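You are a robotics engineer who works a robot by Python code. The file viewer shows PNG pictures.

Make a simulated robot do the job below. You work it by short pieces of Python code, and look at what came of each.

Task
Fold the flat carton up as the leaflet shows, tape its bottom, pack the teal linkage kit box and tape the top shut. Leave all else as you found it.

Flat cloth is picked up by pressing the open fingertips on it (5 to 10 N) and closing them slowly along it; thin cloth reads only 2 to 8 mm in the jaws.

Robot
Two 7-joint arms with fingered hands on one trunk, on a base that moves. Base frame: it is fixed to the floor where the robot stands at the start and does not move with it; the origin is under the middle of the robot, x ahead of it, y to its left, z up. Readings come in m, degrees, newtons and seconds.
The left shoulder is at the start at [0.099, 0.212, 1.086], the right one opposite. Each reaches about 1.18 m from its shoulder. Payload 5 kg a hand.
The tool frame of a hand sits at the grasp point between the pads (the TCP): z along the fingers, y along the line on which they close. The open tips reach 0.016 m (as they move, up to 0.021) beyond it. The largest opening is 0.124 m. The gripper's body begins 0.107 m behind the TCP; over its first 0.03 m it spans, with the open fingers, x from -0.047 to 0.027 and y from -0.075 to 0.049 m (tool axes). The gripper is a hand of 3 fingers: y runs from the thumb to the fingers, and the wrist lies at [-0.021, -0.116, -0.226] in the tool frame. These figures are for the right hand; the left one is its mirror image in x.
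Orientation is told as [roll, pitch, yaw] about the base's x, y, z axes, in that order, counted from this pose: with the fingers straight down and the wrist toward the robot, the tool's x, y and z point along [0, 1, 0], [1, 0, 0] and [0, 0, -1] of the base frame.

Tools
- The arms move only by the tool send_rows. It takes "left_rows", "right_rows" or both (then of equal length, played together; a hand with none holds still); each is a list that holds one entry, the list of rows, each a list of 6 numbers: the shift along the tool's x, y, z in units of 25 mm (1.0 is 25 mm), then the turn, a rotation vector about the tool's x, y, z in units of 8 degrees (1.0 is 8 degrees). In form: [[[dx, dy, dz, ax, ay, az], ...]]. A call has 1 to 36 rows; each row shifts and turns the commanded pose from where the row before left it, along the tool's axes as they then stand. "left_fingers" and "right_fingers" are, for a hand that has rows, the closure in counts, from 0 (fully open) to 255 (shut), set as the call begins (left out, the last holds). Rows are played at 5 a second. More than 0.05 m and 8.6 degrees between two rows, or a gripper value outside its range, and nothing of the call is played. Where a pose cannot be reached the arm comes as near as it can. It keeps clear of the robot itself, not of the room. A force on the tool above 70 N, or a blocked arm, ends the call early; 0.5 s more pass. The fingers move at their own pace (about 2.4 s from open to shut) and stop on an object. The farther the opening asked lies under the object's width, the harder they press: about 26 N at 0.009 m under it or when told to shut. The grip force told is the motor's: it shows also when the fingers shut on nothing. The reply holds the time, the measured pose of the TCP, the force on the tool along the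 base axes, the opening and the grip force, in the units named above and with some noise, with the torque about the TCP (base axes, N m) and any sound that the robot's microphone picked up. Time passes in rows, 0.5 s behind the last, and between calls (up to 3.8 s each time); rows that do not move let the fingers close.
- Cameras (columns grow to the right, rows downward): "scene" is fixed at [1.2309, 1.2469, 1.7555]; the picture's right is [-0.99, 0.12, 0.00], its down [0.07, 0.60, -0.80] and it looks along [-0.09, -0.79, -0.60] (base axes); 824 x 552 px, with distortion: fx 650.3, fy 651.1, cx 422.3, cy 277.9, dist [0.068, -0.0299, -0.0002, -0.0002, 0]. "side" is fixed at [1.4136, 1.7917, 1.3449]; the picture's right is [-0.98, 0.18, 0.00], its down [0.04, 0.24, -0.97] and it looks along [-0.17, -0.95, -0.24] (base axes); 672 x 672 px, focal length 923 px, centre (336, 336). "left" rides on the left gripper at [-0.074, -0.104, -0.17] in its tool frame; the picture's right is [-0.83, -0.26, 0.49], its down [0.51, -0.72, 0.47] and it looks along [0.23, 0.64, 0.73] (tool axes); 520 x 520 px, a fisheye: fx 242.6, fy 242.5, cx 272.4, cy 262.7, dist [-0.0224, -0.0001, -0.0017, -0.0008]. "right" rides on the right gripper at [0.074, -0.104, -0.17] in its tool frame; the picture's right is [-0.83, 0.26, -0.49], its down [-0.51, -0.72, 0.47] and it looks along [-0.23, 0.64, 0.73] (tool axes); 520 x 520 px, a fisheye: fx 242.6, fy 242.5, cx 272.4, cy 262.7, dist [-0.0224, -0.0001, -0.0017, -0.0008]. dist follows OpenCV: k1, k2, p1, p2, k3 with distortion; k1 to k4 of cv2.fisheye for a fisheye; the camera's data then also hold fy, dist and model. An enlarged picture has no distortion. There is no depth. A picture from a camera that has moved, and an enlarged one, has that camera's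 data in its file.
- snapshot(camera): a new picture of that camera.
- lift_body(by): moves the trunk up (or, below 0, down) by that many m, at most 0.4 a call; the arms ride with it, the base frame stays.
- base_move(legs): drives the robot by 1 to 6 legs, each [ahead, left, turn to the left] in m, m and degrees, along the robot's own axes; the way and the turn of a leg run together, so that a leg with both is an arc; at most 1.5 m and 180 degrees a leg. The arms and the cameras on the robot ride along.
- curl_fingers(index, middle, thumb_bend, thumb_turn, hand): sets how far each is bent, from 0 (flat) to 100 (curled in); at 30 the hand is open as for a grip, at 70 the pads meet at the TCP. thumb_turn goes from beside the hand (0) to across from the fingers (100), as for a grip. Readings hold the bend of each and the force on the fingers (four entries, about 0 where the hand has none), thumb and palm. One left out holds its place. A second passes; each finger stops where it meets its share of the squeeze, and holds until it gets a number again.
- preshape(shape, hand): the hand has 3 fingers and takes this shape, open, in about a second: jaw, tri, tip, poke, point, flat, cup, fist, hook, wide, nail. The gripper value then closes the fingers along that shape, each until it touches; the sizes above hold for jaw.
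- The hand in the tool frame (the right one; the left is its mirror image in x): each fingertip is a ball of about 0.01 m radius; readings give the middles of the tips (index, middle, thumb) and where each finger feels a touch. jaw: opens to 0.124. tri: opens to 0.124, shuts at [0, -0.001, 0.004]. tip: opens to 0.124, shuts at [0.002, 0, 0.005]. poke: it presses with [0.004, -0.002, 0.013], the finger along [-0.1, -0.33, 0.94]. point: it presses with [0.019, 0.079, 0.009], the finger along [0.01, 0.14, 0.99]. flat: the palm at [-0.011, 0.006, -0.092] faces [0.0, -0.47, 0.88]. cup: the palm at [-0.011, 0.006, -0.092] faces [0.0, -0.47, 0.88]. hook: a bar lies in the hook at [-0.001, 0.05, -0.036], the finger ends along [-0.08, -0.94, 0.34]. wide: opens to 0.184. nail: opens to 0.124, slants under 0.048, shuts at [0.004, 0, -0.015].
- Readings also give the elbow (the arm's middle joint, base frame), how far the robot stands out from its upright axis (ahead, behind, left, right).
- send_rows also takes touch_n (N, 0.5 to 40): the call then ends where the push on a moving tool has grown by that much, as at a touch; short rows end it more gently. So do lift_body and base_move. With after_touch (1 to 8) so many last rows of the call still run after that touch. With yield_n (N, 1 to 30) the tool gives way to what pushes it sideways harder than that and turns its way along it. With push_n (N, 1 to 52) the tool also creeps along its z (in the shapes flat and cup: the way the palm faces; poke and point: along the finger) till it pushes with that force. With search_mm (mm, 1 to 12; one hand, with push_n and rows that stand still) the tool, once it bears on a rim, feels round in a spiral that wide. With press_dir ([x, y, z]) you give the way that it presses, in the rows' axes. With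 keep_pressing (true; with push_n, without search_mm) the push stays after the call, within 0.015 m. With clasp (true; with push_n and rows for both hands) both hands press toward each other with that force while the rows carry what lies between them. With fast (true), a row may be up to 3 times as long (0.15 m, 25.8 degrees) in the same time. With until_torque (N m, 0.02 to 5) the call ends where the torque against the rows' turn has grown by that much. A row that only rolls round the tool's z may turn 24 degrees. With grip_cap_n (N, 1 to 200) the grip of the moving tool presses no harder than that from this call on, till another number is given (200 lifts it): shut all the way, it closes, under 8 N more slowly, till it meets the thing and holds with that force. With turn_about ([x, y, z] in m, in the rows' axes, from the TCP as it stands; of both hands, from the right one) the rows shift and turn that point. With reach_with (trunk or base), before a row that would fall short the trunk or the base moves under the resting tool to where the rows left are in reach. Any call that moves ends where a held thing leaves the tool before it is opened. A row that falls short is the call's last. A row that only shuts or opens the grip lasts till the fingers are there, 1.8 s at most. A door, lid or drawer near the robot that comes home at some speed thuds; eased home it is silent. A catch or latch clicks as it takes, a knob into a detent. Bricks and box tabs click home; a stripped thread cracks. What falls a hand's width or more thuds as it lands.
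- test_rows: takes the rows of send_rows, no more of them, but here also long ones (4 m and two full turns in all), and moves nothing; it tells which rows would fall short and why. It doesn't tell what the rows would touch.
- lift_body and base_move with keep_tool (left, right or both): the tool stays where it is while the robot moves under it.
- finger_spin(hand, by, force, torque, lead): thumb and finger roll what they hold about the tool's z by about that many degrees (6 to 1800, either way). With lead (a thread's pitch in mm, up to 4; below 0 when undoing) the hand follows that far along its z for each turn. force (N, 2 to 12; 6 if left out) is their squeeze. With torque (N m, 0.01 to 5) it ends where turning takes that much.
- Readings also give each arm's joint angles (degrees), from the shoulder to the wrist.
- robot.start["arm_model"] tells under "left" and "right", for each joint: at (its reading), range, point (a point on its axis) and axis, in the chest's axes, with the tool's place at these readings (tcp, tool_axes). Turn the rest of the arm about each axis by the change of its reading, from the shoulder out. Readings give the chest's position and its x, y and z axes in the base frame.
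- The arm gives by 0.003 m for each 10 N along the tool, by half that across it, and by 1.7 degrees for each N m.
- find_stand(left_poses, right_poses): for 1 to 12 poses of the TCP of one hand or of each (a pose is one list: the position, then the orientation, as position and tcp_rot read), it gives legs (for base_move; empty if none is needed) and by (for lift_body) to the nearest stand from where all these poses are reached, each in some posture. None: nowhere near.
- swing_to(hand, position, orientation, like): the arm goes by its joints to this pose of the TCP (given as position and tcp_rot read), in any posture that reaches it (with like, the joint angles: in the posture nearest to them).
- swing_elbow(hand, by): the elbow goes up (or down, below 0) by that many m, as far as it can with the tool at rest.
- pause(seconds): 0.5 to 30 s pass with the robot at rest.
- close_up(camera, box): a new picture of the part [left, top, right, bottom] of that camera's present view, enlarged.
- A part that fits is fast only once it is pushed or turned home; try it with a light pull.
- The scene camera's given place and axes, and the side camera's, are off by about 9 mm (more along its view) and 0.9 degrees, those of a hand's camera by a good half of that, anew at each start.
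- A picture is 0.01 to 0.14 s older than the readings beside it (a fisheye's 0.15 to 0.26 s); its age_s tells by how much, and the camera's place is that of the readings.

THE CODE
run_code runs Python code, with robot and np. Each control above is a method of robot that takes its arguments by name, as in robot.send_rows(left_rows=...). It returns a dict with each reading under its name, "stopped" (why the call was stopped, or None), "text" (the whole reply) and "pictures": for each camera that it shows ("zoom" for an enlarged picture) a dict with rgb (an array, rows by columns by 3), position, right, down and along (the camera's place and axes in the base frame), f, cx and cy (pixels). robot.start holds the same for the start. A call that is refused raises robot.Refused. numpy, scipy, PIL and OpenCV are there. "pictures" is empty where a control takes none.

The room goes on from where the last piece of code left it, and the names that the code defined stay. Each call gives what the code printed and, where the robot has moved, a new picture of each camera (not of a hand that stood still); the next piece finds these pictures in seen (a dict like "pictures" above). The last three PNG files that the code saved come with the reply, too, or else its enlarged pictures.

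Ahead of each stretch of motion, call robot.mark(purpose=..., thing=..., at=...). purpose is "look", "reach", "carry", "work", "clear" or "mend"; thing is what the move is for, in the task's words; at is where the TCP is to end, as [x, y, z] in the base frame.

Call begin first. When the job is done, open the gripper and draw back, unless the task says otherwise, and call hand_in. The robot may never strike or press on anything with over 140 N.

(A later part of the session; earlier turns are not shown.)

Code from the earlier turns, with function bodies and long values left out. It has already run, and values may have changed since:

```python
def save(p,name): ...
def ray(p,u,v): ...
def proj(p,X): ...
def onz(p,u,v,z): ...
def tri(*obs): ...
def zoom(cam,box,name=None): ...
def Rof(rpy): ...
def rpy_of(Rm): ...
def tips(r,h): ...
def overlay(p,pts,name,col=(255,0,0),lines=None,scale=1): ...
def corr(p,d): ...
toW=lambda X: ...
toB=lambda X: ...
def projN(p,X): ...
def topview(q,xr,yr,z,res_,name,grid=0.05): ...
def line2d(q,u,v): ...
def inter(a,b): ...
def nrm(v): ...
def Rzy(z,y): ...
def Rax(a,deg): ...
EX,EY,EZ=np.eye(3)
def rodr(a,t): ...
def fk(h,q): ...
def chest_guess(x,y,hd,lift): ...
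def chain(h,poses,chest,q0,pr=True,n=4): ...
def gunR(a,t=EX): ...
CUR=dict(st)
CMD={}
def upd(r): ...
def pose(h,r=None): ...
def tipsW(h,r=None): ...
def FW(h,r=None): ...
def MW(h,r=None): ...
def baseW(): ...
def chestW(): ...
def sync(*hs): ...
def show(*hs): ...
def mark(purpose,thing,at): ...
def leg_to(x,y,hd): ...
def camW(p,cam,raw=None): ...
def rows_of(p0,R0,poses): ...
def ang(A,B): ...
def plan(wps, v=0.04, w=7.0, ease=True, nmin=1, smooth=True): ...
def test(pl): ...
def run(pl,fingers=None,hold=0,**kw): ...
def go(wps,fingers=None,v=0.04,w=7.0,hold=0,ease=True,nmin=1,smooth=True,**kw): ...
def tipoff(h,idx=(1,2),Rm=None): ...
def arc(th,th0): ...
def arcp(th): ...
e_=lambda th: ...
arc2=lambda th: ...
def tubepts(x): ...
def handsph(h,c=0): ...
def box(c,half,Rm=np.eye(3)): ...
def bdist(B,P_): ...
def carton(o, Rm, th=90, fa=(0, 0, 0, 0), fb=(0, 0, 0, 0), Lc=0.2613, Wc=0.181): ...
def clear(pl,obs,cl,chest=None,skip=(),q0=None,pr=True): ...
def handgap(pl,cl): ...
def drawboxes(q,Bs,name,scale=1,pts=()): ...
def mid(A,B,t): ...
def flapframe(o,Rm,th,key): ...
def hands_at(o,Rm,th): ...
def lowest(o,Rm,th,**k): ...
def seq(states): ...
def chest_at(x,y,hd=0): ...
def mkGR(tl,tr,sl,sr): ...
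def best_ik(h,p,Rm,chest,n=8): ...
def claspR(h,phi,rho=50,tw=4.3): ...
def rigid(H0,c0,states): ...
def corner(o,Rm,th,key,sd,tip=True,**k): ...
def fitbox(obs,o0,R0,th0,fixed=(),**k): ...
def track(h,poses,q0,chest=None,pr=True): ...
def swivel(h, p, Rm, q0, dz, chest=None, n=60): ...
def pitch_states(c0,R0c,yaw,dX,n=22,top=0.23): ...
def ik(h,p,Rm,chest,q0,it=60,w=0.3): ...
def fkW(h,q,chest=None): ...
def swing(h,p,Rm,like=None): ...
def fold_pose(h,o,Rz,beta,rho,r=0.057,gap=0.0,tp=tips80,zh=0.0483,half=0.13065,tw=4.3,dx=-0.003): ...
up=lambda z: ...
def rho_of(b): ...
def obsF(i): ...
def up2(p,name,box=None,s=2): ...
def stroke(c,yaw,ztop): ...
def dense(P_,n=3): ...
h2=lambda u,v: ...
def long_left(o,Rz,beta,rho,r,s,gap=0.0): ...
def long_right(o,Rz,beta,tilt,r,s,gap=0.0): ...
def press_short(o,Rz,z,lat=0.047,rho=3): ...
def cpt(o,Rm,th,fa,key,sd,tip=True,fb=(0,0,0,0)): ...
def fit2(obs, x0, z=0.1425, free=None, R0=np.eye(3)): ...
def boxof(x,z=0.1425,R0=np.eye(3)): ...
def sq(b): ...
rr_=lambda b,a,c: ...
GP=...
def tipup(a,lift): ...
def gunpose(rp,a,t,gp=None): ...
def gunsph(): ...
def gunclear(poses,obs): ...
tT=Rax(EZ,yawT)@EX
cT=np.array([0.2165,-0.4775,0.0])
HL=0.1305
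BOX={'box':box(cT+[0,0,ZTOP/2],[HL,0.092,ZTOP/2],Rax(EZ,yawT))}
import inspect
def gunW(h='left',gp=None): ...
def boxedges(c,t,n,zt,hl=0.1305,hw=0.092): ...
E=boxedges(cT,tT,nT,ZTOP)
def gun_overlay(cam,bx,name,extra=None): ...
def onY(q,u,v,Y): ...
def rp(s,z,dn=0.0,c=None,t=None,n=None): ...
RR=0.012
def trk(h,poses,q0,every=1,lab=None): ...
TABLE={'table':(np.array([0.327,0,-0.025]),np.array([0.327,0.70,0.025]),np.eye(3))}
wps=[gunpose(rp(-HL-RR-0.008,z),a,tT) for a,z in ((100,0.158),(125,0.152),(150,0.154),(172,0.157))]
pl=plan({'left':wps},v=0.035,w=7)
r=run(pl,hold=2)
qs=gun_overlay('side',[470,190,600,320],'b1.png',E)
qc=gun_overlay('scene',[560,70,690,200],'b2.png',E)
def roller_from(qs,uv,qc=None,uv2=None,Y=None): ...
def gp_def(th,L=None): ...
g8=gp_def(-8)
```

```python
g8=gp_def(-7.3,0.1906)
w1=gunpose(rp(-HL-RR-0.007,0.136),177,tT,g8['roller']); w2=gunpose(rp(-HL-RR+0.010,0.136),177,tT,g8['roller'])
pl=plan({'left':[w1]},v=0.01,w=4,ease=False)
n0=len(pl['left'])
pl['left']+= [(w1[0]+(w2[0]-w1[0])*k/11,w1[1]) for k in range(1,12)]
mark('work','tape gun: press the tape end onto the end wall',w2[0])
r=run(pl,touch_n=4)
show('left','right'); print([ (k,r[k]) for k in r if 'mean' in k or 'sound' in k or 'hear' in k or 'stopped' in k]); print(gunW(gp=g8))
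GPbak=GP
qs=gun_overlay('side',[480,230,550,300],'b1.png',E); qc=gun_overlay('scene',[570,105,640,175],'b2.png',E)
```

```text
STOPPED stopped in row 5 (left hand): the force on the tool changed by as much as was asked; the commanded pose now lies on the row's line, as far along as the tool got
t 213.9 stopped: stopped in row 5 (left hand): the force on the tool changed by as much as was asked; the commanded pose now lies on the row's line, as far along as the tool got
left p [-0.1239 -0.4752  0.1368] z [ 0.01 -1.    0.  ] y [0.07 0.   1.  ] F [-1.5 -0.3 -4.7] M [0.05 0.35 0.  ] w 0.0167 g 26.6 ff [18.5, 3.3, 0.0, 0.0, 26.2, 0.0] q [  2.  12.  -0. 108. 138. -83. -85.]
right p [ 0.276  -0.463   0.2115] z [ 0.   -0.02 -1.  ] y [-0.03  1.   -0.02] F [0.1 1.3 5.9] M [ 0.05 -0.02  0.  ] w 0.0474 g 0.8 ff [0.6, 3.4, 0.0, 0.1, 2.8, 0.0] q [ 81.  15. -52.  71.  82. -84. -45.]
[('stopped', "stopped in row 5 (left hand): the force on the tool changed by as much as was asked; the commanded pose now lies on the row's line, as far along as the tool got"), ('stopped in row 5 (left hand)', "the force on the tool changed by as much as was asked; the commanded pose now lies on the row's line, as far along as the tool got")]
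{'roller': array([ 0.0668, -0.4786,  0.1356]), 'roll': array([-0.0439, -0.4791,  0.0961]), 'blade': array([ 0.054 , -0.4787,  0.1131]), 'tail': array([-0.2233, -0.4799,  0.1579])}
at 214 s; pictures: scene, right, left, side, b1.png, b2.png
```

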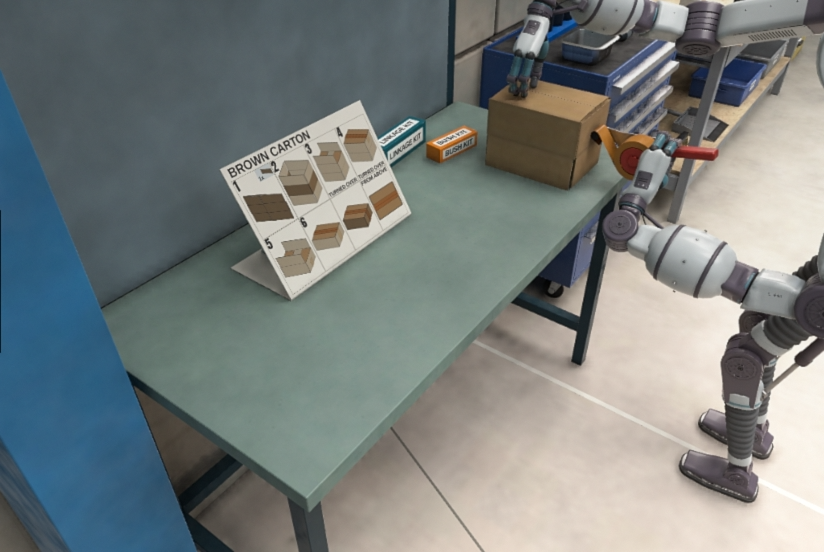

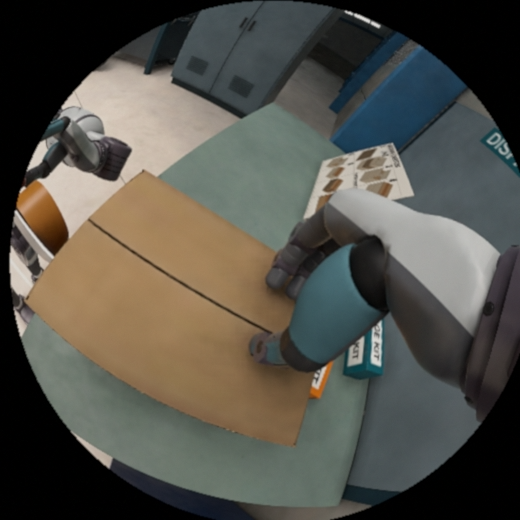

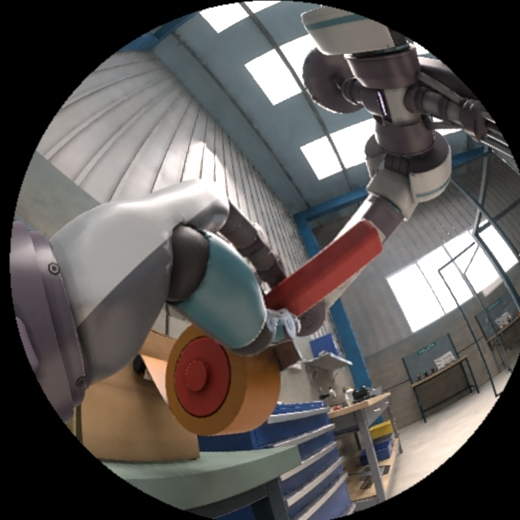

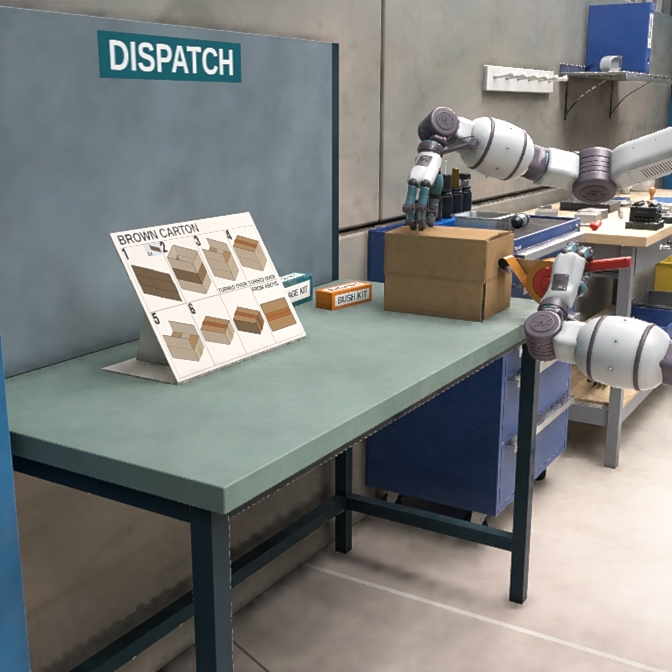

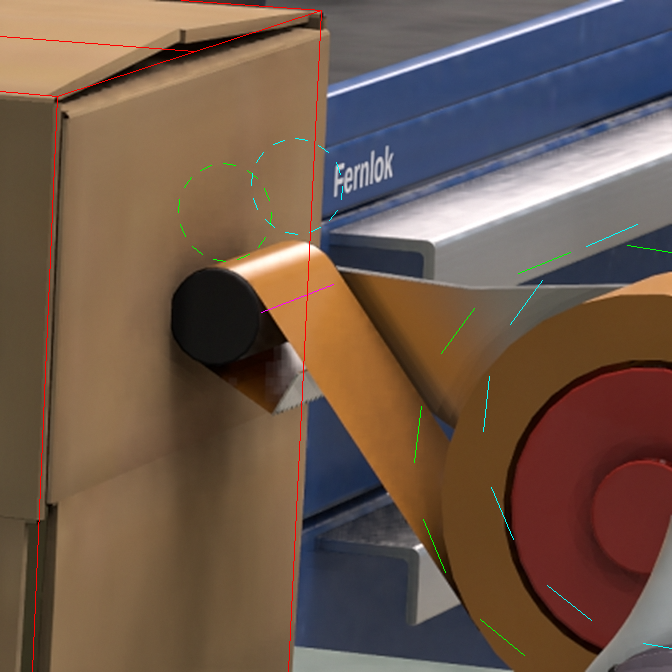

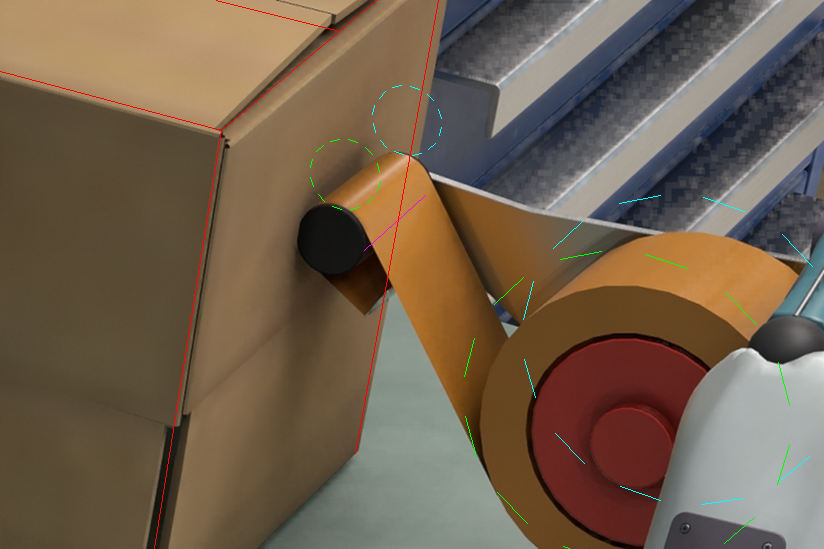

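```python
roller_from(qs,(215,316),qc,(332,240))
print(CMD)
pr,Rr=CMD['right']; plf,Rl=CMD['left']
pl={'right':[(pr+np.array([-0.0005,0,-0.0025])*k,Rr) for k in (1,2)],'left':[(plf+tT*0.0015*k,Rl) for k in (1,2)]}
r=run(pl,hold=3)
show('left','right'); print([ (k,r[k]) for k in r if 'mean' in k or 'sound' in k or 'hear' in k]); print(gunW(gp=g8))
qs=gun_overlay('side',[480,230,550,300],'b1.png',E); qc=gun_overlay('scene',[570,105,640,175],'b2.png',E)
```

```text
side [ 0.0676 -0.4541  0.134 ] scene [ 0.0667 -0.4541  0.136 ]
roller [ 0.0672 -0.4541  0.135 ] local [ 0.1908  0.0123 -0.0195] len 0.1912 deflection -7.4 a' 179.5
{'left': (array([-0.1239, -0.4752,  0.1368]), array([[ 0.9973,  0.0732,  0.0081],
       [ 0.008 ,  0.0016, -1.    ],
       [-0.0732,  0.9973,  0.001 ]])), 'right': (array([ 0.2769, -0.4682,  0.2005]), array([[-0.9997, -0.0256, -0.    ],
       [-0.0256,  0.9991, -0.0349],
       [ 0.0009, -0.0349, -0.9994]]))}
t 215.3 stopped: None
left p [-0.1219 -0.4761  0.1372] z [ 0. -1.  0.] y [0.07 0.   1.  ] F [-8.1  0.4 -4.4] M [ 0.04  0.3  -0.02] w 0.0167 g 26.0 ff [18.2, 2.9, 0.0, 0.0, 26.7, 0.0] q [  2.  12.  -0. 108. 138. -83. -86.]
right p [ 0.2757 -0.4635  0.2089] z [ 0.   -0.01 -1.  ] y [-0.03  1.   -0.01] F [ 3.8  1.9 10.4] M [ 0.1  -0.01 -0.04] w 0.0473 g 0.7 ff [4.1, 2.1, 0.0, 0.1, 3.8, 0.0] q [ 81.  15. -52.  71.  82. -84. -45.]
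[('left_mean force', [-5.52, 4.81, -4.29]), ('right_mean force', [3.42, -1.44, 10.29])]
{'roller': array([ 0.0687, -0.4806,  0.1363]), 'roll': array([-0.042 , -0.4805,  0.0966]), 'blade': array([ 0.056 , -0.4807,  0.1139]), 'tail': array([-0.2215, -0.4803,  0.1581])}
at 215 s; pictures: scene, right, side, b1.png, b2.png
```

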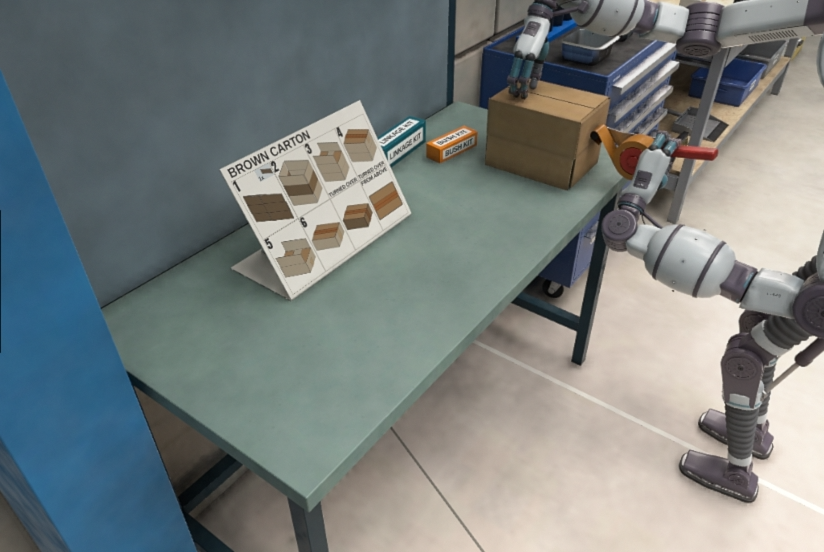

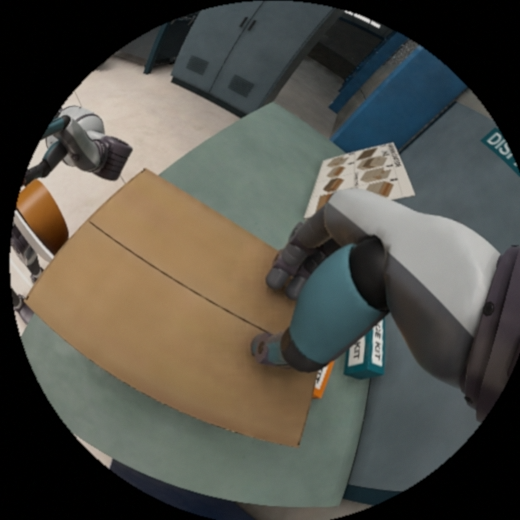

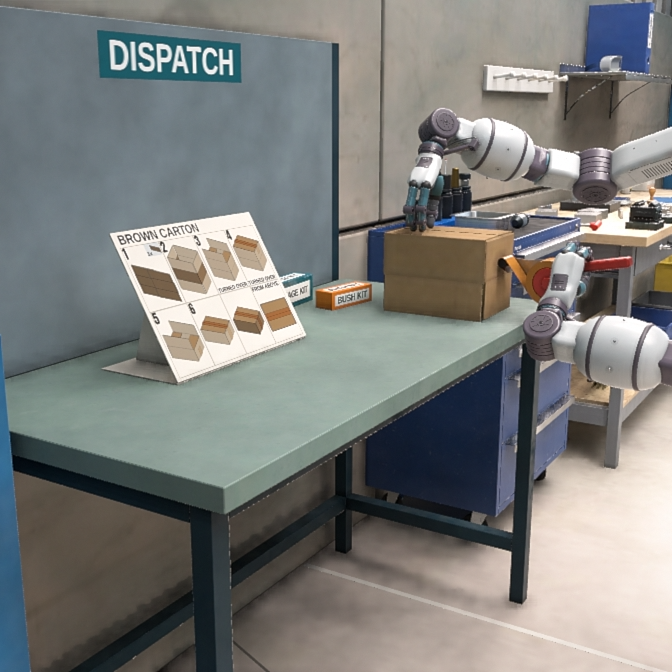

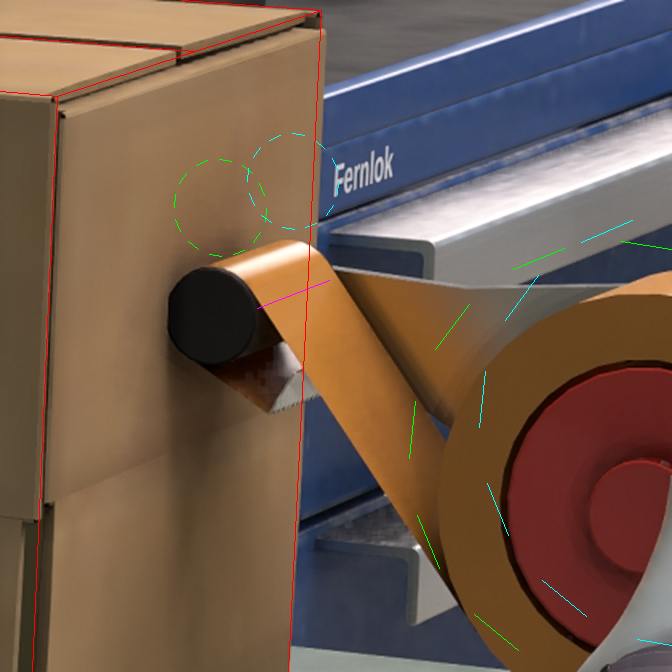

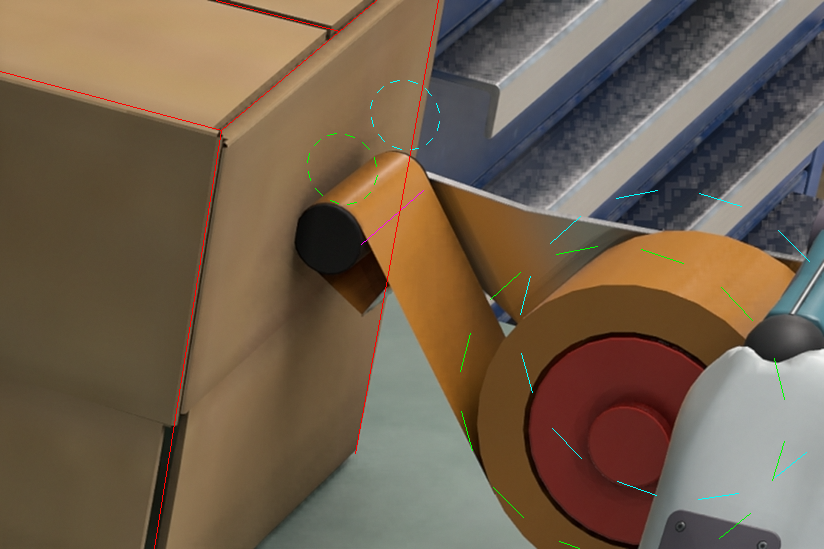

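```python
plf,Rl=CMD['left']
pl={'left':[(plf+np.array([0,0,0.005])*k,Rl) for k in range(1,6)]}
mark('work','tape gun: roll up the end wall',pl['left'][-1][0])
r=run(pl,hold=2)
show('left','right'); print([ (k,r[k]) for k in r if 'mean' in k or 'sound' in k or 'hear' in k]); print(gunW(gp=g8))
qs=gun_overlay('side',[480,230,550,300],'b1.png',E); qc=gun_overlay('scene',[570,105,640,175],'b2.png',E)
```

```text
t 216.8 stopped: None
   heard: rip
left p [-0.1219 -0.476   0.1614] z [ 0.01 -1.    0.  ] y [0.07 0.   1.  ] F [-5.5  0.2 -5. ] M [0.02 0.46 0.05] w 0.0166 g 26.1 ff [19.7, 2.0, 0.0, 0.0, 27.6, 0.0] q [  2.  12.   0. 111. 138. -81. -83.]
right p [ 0.2757 -0.4635  0.2089] z [ 0.   -0.01 -1.  ] y [-0.03  1.   -0.01] F [ 2.9  1.7 10.3] M [ 0.05  0.02 -0.01] w 0.0473 g 0.4 ff [4.1, 2.4, 0.1, 0.1, 3.8, 0.0] q [ 81.  15. -52.  71.  82. -84. -45.]
[('left_mean force', [-4.37, 3.73, -4.6]), ('right_mean force', [3.27, -1.34, 10.46]), ('heard', 'rip')]
{'roller': array([ 0.0688, -0.4795,  0.1598]), 'roll': array([-0.042 , -0.48  ,  0.1205]), 'blade': array([ 0.056 , -0.4796,  0.1374]), 'tail': array([-0.2213, -0.4808,  0.1827])}
at 217 s; pictures: scene, left, side, b1.png, b2.png
```

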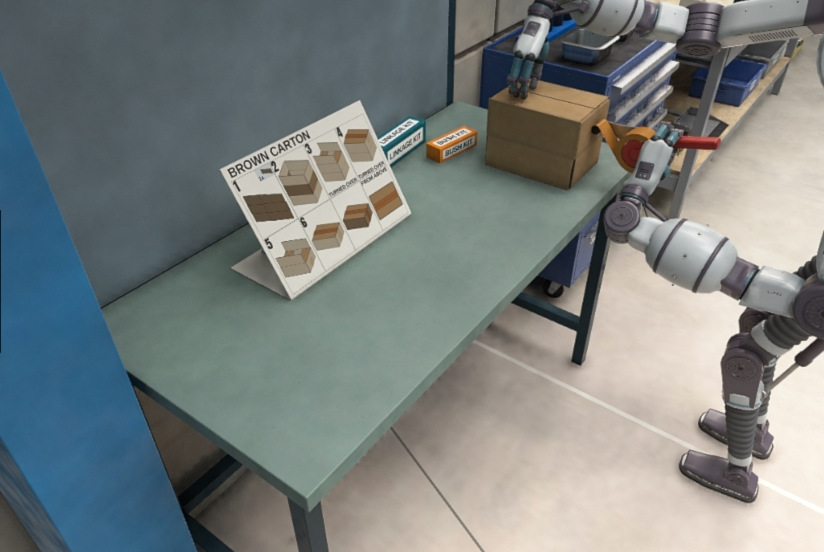

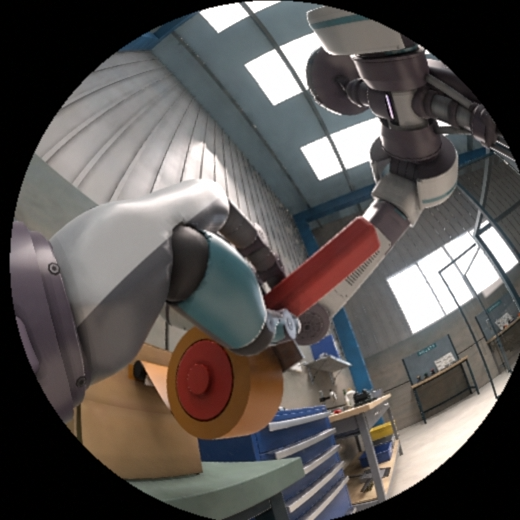

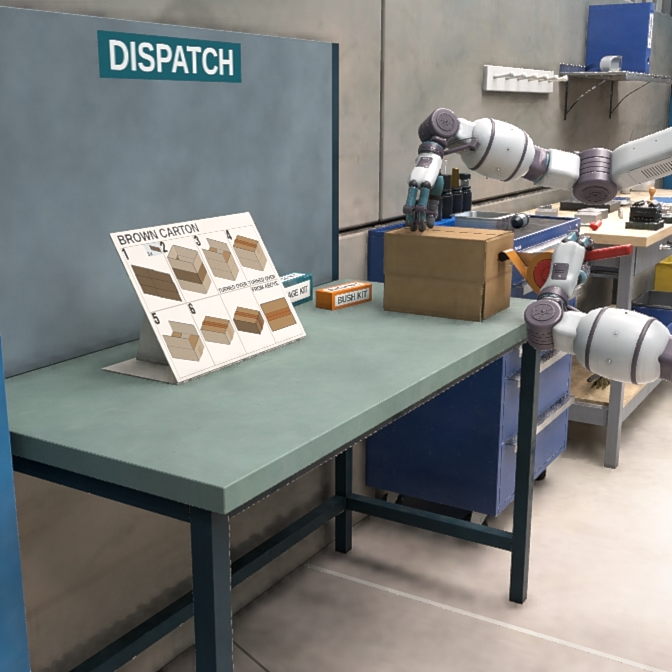

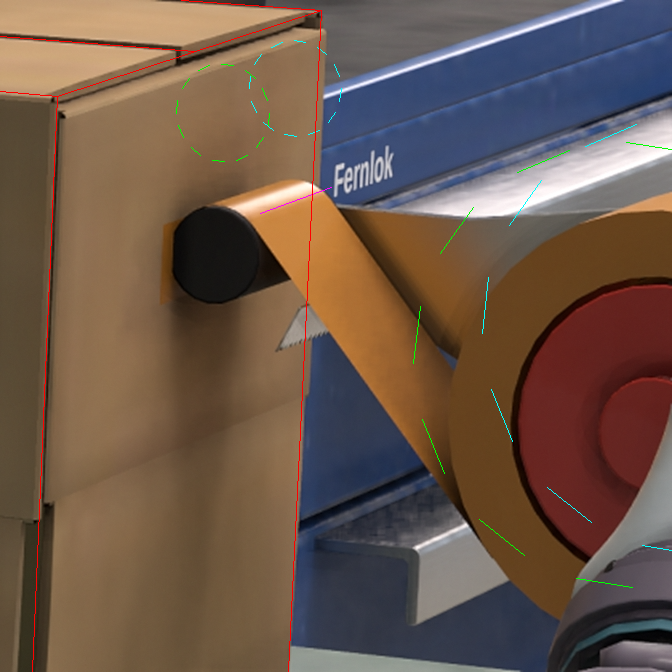

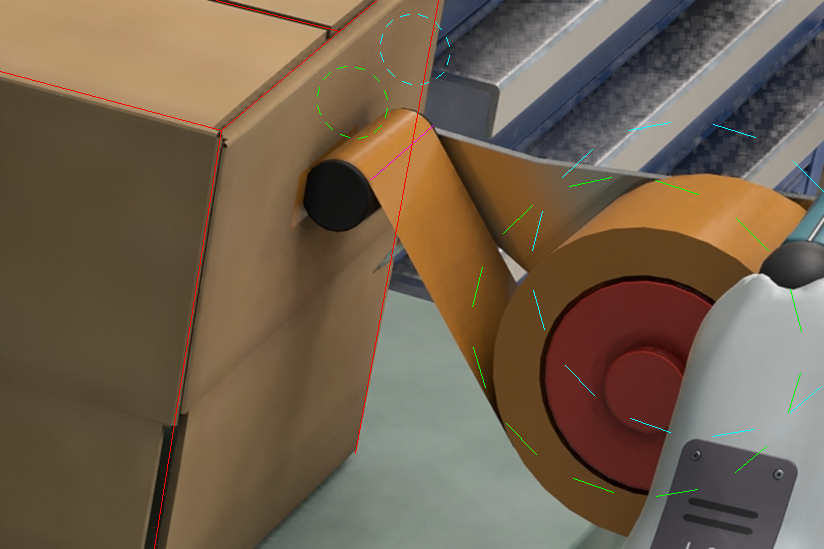

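```python
roller_from(qs,(217,254),qc,(337,196))
print('tape start',onY(qs,163,303,-0.455),onY(qs,165,222,-0.455))
plf,Rl=CMD['left']
pl={'left':[(plf+np.array([0,0,0.0058])*k,Rl) for k in range(1,7)]}
r=run(pl,push_n=6,press_dir=list(map(float,Rl.T@tT)))
show('left','right'); print([ (k,r[k]) for k in r if 'mean' in k or 'sound' in k or 'hear' in k]); print(gunW(gp=g8)); print(CMD['left'][0])
qs=gun_overlay('side',[480,215,550,285],'b1.png',E); qc=gun_overlay('scene',[570,85,640,155],'b2.png',E)
```

```text
side [ 0.0682 -0.455   0.1493] scene [ 0.0679 -0.455   0.151 ]
roller [ 0.0681 -0.455   0.1501] local [ 0.1904  0.0031 -0.0195] len 0.1904 deflection -10.2 a' 176.6
tape start [ 0.0816 -0.455   0.1359] [ 0.0821 -0.455   0.1561]
t 218.5 stopped: None
   heard: rip
left p [-0.1234 -0.4765  0.1959] z [ 0. -1.  0.] y [0.07 0.   1.  ] F [-6.8 -0.2 -4.2] M [0.03 0.43 0.  ] w 0.0166 g 25.9 ff [18.4, 2.5, 0.0, 0.0, 26.6, 0.0] q [  2.  12.   1. 115. 138. -78. -80.]
right p [ 0.2757 -0.4635  0.2089] z [ 0.   -0.01 -1.  ] y [-0.03  1.   -0.01] F [3.3 1.9 9.7] M [ 0.06 -0.01 -0.08] w 0.0473 g 0.6 ff [4.4, 2.4, 0.1, 0.0, 3.7, 0.0] q [ 81.  15. -52.  71.  82. -84. -45.]
[('heard', 'rip')]
{'roller': array([ 0.0672, -0.4806,  0.1947]), 'roll': array([-0.0435, -0.4807,  0.1552]), 'blade': array([ 0.0545, -0.4807,  0.1722]), 'tail': array([-0.2229, -0.4808,  0.217 ])}
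[-0.1234 -0.4765  0.1959]
at 219 s; pictures: scene, left, side, b1.png, b2.png
```

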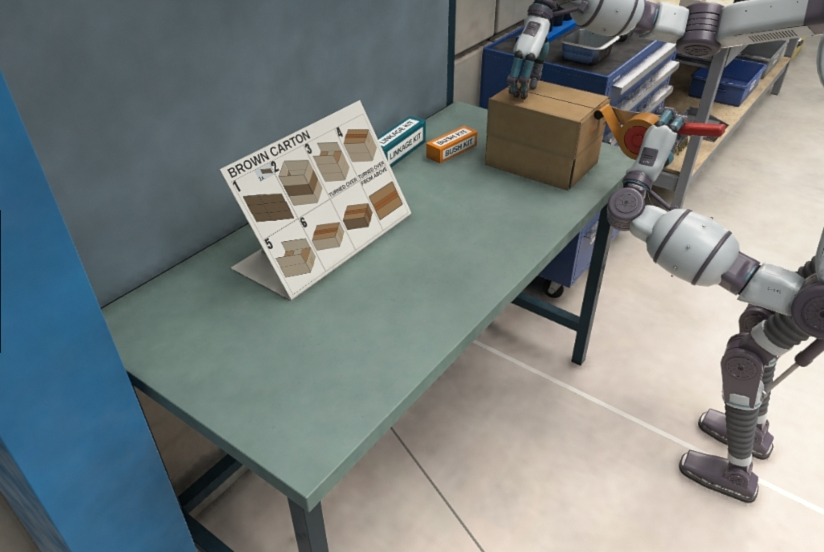

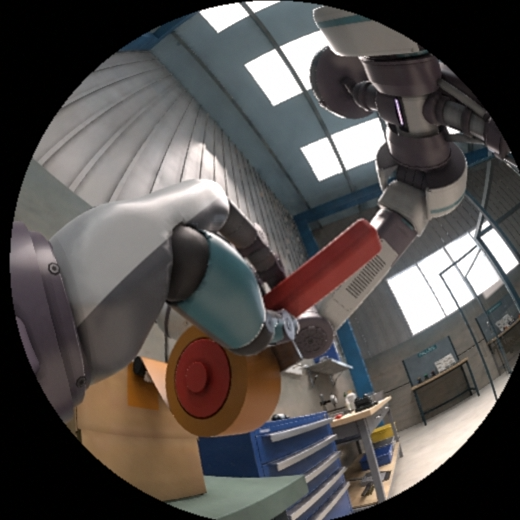

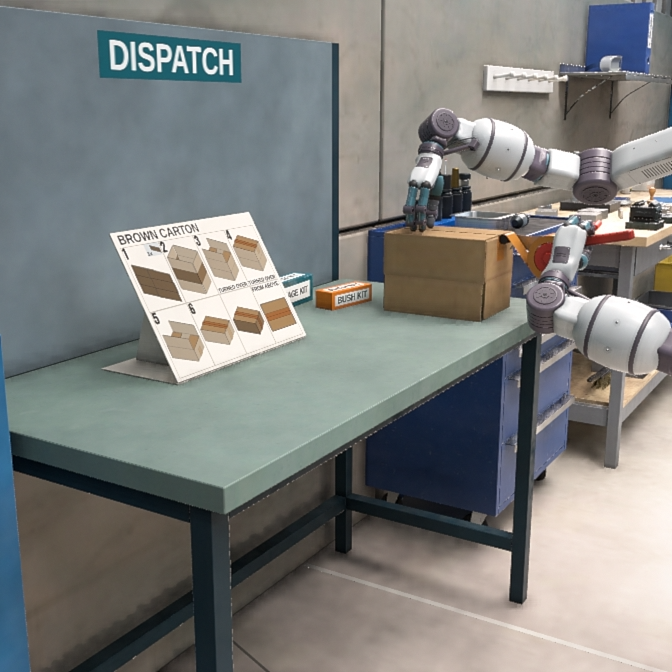

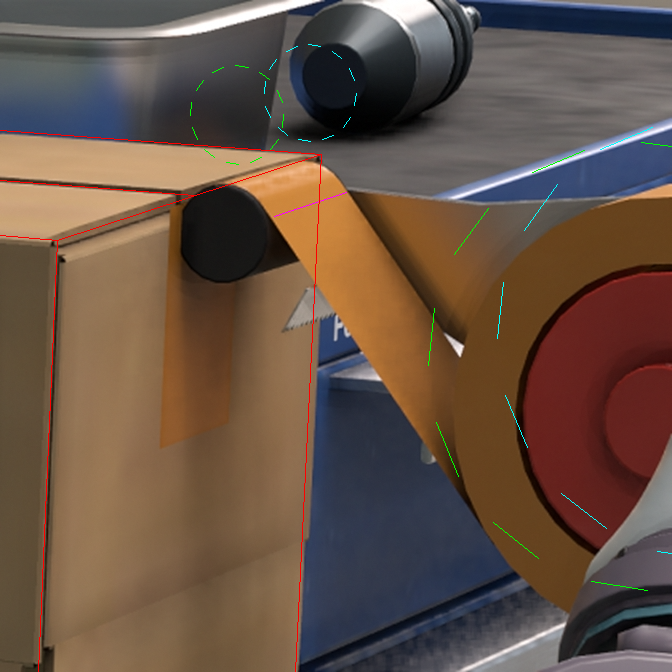

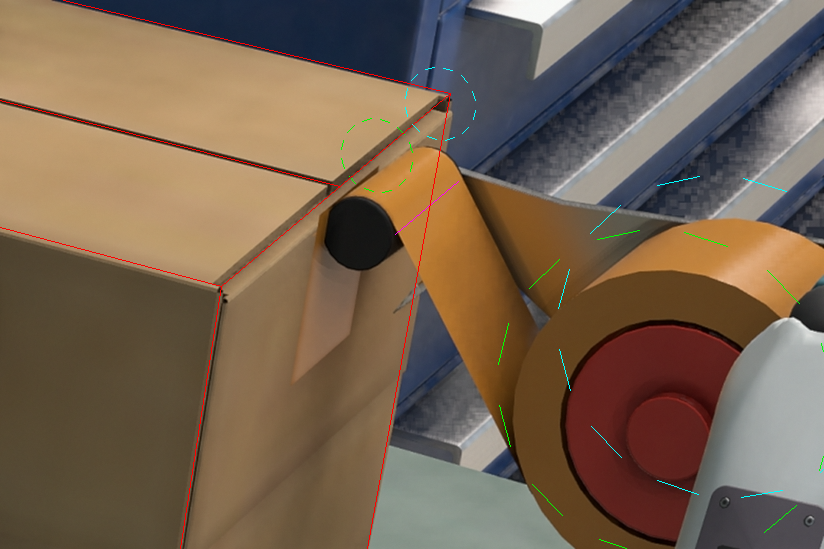

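```python
ro=roller_from(qs,(225,233),qc,(360,233))
A0=np.degrees(np.arctan2(GP['roller'][1],GP['roller'][0]))
def gp2(rpos,ap,th,t=None,L=0.1908):
    """hand pose for roller at rpos, line roller->TCP at ap deg, gun deflected th in the grip"""
    return gunpose(rpos,ap-A0-th,tT if t is None else t,gp_def(th,L)['roller'])
def rX(X,z): return rp((X-cT[0])/tT[0],z)
path=[(0.0685,0.192,173,-9.0),(0.0695,0.197,164,-8.5),(0.073,0.2025,148,-7.5),(0.079,0.2065,130,-6),(0.086,0.2085,112,-4),(0.094,0.2090,93,-2)]
wps=[gp2(rX(X,z),ap,th) for X,z,ap,th in path]
print(wps[0],CMD['left'])
pl=plan({'left':wps},v=0.025,w=6)
print(len(pl['left']),test(pl))
for p_,R_ in pl['left']: print(np.round(p_+R_@gp_def(-6,0.1908)['roller'],4),end=' ')
Q=trk('left',pl['left'],CUR['left_joint angles'],every=3)
```

```text
side [ 0.0686 -0.4561  0.1899] scene [ 0.0678 -0.4561  0.192 ]
roller [ 0.0682 -0.4561  0.191 ] local [ 0.1915  0.0092 -0.0195] len 0.1917 deflection -8.4 a' 178.5
(array([-0.1209, -0.4778,  0.2153]), array([[ 0.9872,  0.1587,  0.0157],
       [ 0.0155,  0.0025, -0.9999],
       [-0.1587,  0.9873,  0.    ]])) (array([-0.1234, -0.4765,  0.1959]), array([[ 0.9973,  0.0732,  0.0046],
       [ 0.0045,  0.0016, -1.    ],
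       [-0.0732,  0.9973,  0.0013]]))
18 rows: every row is in reach
18 True
[ 0.0683 -0.4805  0.2003] [ 0.0698 -0.4798  0.2024] [ 0.0711 -0.4798  0.2044] [ 0.0722 -0.4798  0.2055] [ 0.0738 -0.4797  0.2064] [ 0.0752 -0.4797  0.2068] [ 0.076  -0.4797  0.2067] [ 0.0773 -0.4797  0.2068] [ 0.0785 -0.4797  0.2069] [ 0.079  -0.4797  0.2064] [ 0.0793 -0.4797  0.2062] [ 0.0797 -0.4796  0.2065] [ 0.0798 -0.4796  0.2064] [ 0.0797 -0.4796  0.2057] [ 0.0796 -0.4797  0.2061] [ 0.0799 -0.4796  0.2073] [ 0.0804 -0.4796  0.2083] [ 0.0807 -0.4796  0.2088] 0 [  2.  13.   1. 116. 138. -76. -77.]
3 [  0.  16.   1. 125. 135. -60. -60.]
6 [  3.  23.  -1. 132. 130. -42. -38.]
9 [ 10.  39.  -9. 135. 123. -22. -11.]
12 [ 33.  62. -32. 135. 122.   0.  17.]
15 [ 77.  71. -74. 132. 146.   7.  20.]
at 219 s; pictures: scene, side
```

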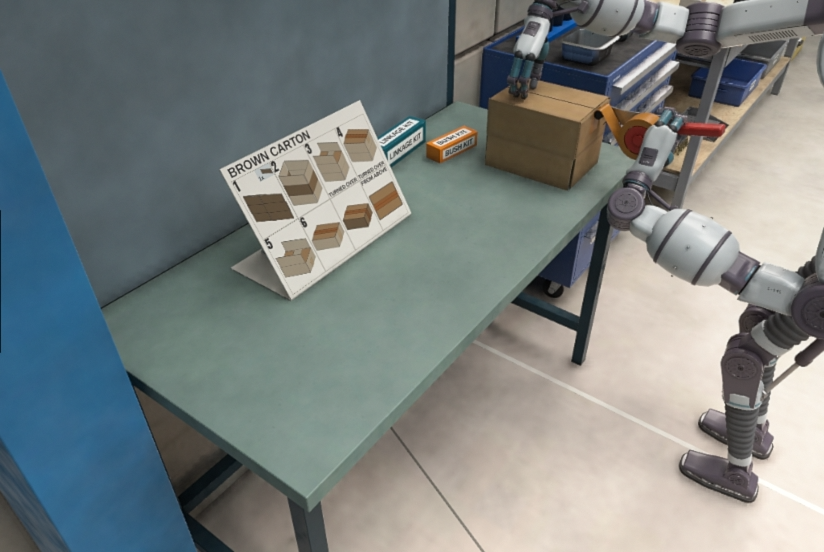

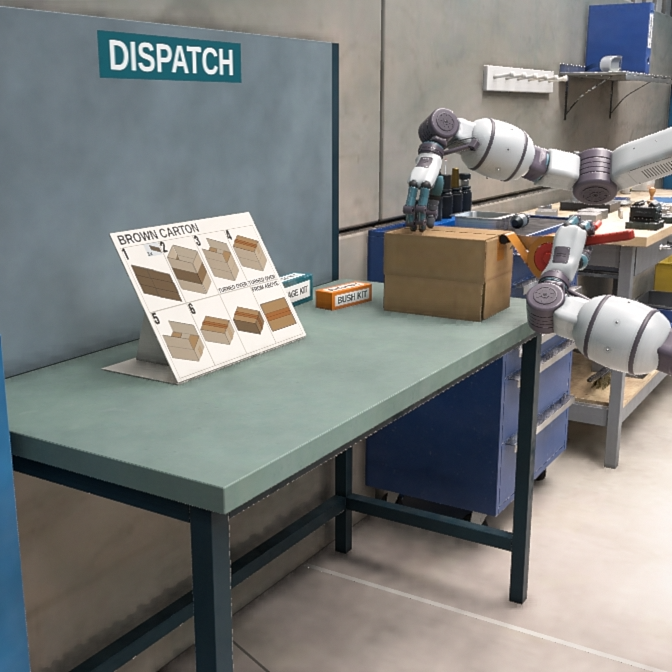

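```python
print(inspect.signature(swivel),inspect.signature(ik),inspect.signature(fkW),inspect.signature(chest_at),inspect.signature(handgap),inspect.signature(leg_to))
print(fkW('left',np.array(CUR['left_joint angles'])))
print(toW(np.array(CUR['left_elbow'])), CUR['left_joint angles'])
import dis
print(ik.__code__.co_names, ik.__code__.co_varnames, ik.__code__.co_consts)
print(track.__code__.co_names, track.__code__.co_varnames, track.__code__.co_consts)
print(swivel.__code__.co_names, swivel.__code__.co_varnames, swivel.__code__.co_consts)
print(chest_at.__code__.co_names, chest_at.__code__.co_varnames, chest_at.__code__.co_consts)
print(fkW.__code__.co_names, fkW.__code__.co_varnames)
```

```text
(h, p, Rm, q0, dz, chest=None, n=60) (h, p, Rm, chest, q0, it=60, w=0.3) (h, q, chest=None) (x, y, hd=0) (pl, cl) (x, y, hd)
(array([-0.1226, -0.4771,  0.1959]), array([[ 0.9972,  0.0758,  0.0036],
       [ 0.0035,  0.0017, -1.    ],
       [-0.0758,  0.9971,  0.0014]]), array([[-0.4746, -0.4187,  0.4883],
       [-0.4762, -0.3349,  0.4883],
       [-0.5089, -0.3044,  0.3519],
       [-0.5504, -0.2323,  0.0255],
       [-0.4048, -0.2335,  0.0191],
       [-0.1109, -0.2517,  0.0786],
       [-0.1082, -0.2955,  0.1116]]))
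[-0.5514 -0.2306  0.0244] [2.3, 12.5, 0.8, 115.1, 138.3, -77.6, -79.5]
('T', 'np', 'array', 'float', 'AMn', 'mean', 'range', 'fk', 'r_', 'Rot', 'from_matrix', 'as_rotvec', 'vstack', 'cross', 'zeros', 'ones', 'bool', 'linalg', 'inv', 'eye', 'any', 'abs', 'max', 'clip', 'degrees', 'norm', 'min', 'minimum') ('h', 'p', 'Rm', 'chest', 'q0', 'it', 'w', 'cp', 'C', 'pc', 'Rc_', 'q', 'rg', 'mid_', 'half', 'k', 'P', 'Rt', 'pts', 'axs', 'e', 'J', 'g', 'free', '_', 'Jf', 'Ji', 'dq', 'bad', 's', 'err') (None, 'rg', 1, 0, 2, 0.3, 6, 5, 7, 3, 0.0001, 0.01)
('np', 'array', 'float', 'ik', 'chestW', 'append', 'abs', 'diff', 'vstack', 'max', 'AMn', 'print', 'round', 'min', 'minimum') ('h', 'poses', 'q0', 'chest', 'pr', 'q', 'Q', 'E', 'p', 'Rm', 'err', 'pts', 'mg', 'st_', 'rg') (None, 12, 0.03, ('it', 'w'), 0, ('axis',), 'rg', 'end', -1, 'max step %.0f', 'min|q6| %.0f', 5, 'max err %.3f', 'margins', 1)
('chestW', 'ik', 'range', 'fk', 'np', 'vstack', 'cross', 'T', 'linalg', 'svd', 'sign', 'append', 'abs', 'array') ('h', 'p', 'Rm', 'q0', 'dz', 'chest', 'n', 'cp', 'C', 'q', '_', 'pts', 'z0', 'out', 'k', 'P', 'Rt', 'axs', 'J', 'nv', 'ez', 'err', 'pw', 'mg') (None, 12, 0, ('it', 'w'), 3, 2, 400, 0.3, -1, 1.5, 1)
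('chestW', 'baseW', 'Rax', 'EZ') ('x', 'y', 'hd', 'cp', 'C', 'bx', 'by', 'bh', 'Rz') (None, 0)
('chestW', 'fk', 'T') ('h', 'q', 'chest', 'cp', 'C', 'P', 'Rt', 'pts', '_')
at 219 s; pictures: none, as the robot has not moved
```

```python
from scipy.spatial.transform import Rotation as Rot
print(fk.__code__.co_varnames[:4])
def jac(h,q,chest=None):
    cp,C=chest or chestW()
    P,Rt,pts,axs=fk(h,q)
    J=np.vstack([np.cross(axs,P-pts).T,axs.T]); return J
def family(h,P,q0,chest=None,n=40,step=4):
    chest=chest or chestW(); rg=np.array(robot.start['arm_model'][h]['range'])
    q,err,_=ik(h,P[0],P[1],chest,np.array(q0,float),it=60,w=0)[:3]
    out=[]
    for sg in (-1,1):
        qq=q.copy(); prev=None; lst=[]
        for k in range(n):
            nv=np.linalg.svd(jac(h,qq))[2][-1]
            if prev is None:
                e0=fkW(h,qq,chest)[2][3]; e1=fkW(h,qq+nv,chest)[2][3]
                nv=nv*sg*np.sign((e1-e0)[2]+(e1-e0)[1])
            elif nv@prev<0: nv=-nv
            prev=nv
            res=ik(h,P[0],P[1],chest,qq+step*nv,it=12,w=0)
            qq=res[0]
            if res[1]>0.002 or np.min(np.minimum(qq-rg[:,0],rg[:,1]-qq))<1: break
            lst.append(qq.copy())
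        out=(lst[::-1]+[q]) if sg<0 else out+lst
    return out
res=ik('left',*pl['left'][0],chestW(),np.array(CUR['left_joint angles']),it=30,w=0); print(len(res),res[0],res[1])
q=np.array(CUR['left_joint angles'])
for i in (0,3,6,9,12,15,17):
    F=family('left',pl['left'][i],q)
    F2=sorted(F,key=lambda x:abs(x[1]-12)+0.5*abs(x[2])); q=F2[0]
    print(i)
    for f in F[::6]: print('   ',np.round(f),np.round(fkW('left',f)[2][3],2))
```

```text
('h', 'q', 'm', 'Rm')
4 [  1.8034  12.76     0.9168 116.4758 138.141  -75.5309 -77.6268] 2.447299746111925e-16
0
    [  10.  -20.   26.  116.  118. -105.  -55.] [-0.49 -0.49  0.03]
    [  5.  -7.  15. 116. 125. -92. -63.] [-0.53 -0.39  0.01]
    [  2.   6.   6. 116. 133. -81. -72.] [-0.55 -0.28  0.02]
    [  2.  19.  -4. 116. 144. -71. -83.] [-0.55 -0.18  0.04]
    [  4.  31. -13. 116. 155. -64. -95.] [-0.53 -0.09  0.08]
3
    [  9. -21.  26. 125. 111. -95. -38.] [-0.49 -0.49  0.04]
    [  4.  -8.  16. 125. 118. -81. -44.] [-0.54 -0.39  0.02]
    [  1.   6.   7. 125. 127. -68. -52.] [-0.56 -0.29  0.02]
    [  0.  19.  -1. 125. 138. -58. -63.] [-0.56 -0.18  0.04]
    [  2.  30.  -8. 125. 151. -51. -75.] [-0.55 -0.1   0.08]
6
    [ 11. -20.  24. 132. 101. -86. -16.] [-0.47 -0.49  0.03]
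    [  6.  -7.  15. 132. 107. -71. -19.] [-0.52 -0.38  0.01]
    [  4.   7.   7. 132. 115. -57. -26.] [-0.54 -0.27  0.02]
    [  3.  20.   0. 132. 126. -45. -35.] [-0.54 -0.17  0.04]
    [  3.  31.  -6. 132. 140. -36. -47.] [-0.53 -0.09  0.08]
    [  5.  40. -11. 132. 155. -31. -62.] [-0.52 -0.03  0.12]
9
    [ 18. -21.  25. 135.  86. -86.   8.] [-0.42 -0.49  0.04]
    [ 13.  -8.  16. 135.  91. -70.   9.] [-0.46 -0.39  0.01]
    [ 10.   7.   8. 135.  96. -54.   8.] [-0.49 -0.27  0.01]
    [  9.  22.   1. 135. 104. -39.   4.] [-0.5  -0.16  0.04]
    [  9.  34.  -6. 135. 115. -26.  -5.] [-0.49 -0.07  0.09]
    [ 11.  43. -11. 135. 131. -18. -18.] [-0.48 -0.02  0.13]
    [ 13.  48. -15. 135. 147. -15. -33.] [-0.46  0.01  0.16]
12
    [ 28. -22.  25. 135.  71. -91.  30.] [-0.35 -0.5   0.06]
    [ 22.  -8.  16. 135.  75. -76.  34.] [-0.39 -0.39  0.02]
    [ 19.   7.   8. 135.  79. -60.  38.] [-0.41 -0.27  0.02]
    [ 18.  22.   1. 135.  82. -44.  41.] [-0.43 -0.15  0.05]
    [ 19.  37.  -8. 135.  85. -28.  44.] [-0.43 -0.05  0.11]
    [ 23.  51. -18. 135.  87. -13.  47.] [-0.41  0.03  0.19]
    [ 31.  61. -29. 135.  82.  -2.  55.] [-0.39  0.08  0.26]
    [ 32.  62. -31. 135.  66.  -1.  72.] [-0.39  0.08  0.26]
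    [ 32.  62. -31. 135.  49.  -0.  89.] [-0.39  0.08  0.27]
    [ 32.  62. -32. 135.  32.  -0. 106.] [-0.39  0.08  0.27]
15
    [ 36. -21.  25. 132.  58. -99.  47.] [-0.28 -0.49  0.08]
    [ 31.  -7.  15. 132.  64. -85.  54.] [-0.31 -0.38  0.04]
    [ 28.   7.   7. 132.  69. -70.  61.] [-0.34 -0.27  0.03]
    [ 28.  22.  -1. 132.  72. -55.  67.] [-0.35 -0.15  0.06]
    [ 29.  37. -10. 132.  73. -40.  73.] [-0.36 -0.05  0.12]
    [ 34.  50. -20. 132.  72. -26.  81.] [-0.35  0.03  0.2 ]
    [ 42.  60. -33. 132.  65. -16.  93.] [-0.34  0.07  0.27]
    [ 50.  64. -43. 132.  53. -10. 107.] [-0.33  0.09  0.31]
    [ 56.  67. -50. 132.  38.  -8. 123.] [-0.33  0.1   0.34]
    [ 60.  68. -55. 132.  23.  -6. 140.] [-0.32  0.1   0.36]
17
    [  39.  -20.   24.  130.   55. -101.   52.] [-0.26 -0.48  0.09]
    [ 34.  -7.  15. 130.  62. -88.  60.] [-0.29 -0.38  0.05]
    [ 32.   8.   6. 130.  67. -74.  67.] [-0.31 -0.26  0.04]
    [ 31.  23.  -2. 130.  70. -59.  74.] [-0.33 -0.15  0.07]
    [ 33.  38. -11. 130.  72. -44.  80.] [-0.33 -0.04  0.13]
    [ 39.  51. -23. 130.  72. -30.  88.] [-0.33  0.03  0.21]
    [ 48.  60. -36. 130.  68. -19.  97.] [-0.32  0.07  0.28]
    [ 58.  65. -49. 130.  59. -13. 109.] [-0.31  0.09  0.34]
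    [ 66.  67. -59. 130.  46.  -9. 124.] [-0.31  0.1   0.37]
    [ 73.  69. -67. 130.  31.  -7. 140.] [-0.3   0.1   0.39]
at 219 s; pictures: none, as the robot has not moved
```

```python
plC=pl['left']
mark('work','tape gun: roll over the near edge',plC[-1][0])
r=run({'left':plC[:9]})
show('left','right')
qs=gun_overlay('side',[480,205,550,275],'b1.png',E)
Q=trk('left',plC[9:],CUR['left_joint angles'],every=2)
```

```text
t 221.5 stopped: None
left p [-0.0557 -0.4773  0.3415] z [ 0.02 -1.   -0.  ] y [0.76 0.02 0.65] F [ 0.1  0.1 -4.2] M [ 0.04  0.16 -0.02] w 0.0167 g 25.9 ff [16.5, 6.1, 0.0, 0.0, 25.4, 0.0] q [  7.  35.  -7. 134. 129. -26. -25.]
right p [ 0.2758 -0.4633  0.2087] z [ 0.   -0.01 -1.  ] y [-0.03  1.   -0.01] F [ 2.4  1.6 11.5] M [0.11 0.01 0.01] w 0.0473 g 0.5 ff [4.3, 3.0, 0.1, 0.0, 3.5, 0.1] q [ 81.  15. -52.  71.  82. -84. -46.]
0 [ 10.  41. -10. 135. 128. -19. -16.]
2 [ 22.  56. -22. 136. 128.  -5.   1.]
4 [ 45.  67. -45. 135. 135.   4.  13.]
6 [ 75.  71. -72. 132. 150.   7.  15.]
8 [ 89.  70. -86. 130. 158.   7.  16.]
at 222 s; pictures: scene, left, side, b1.png
```

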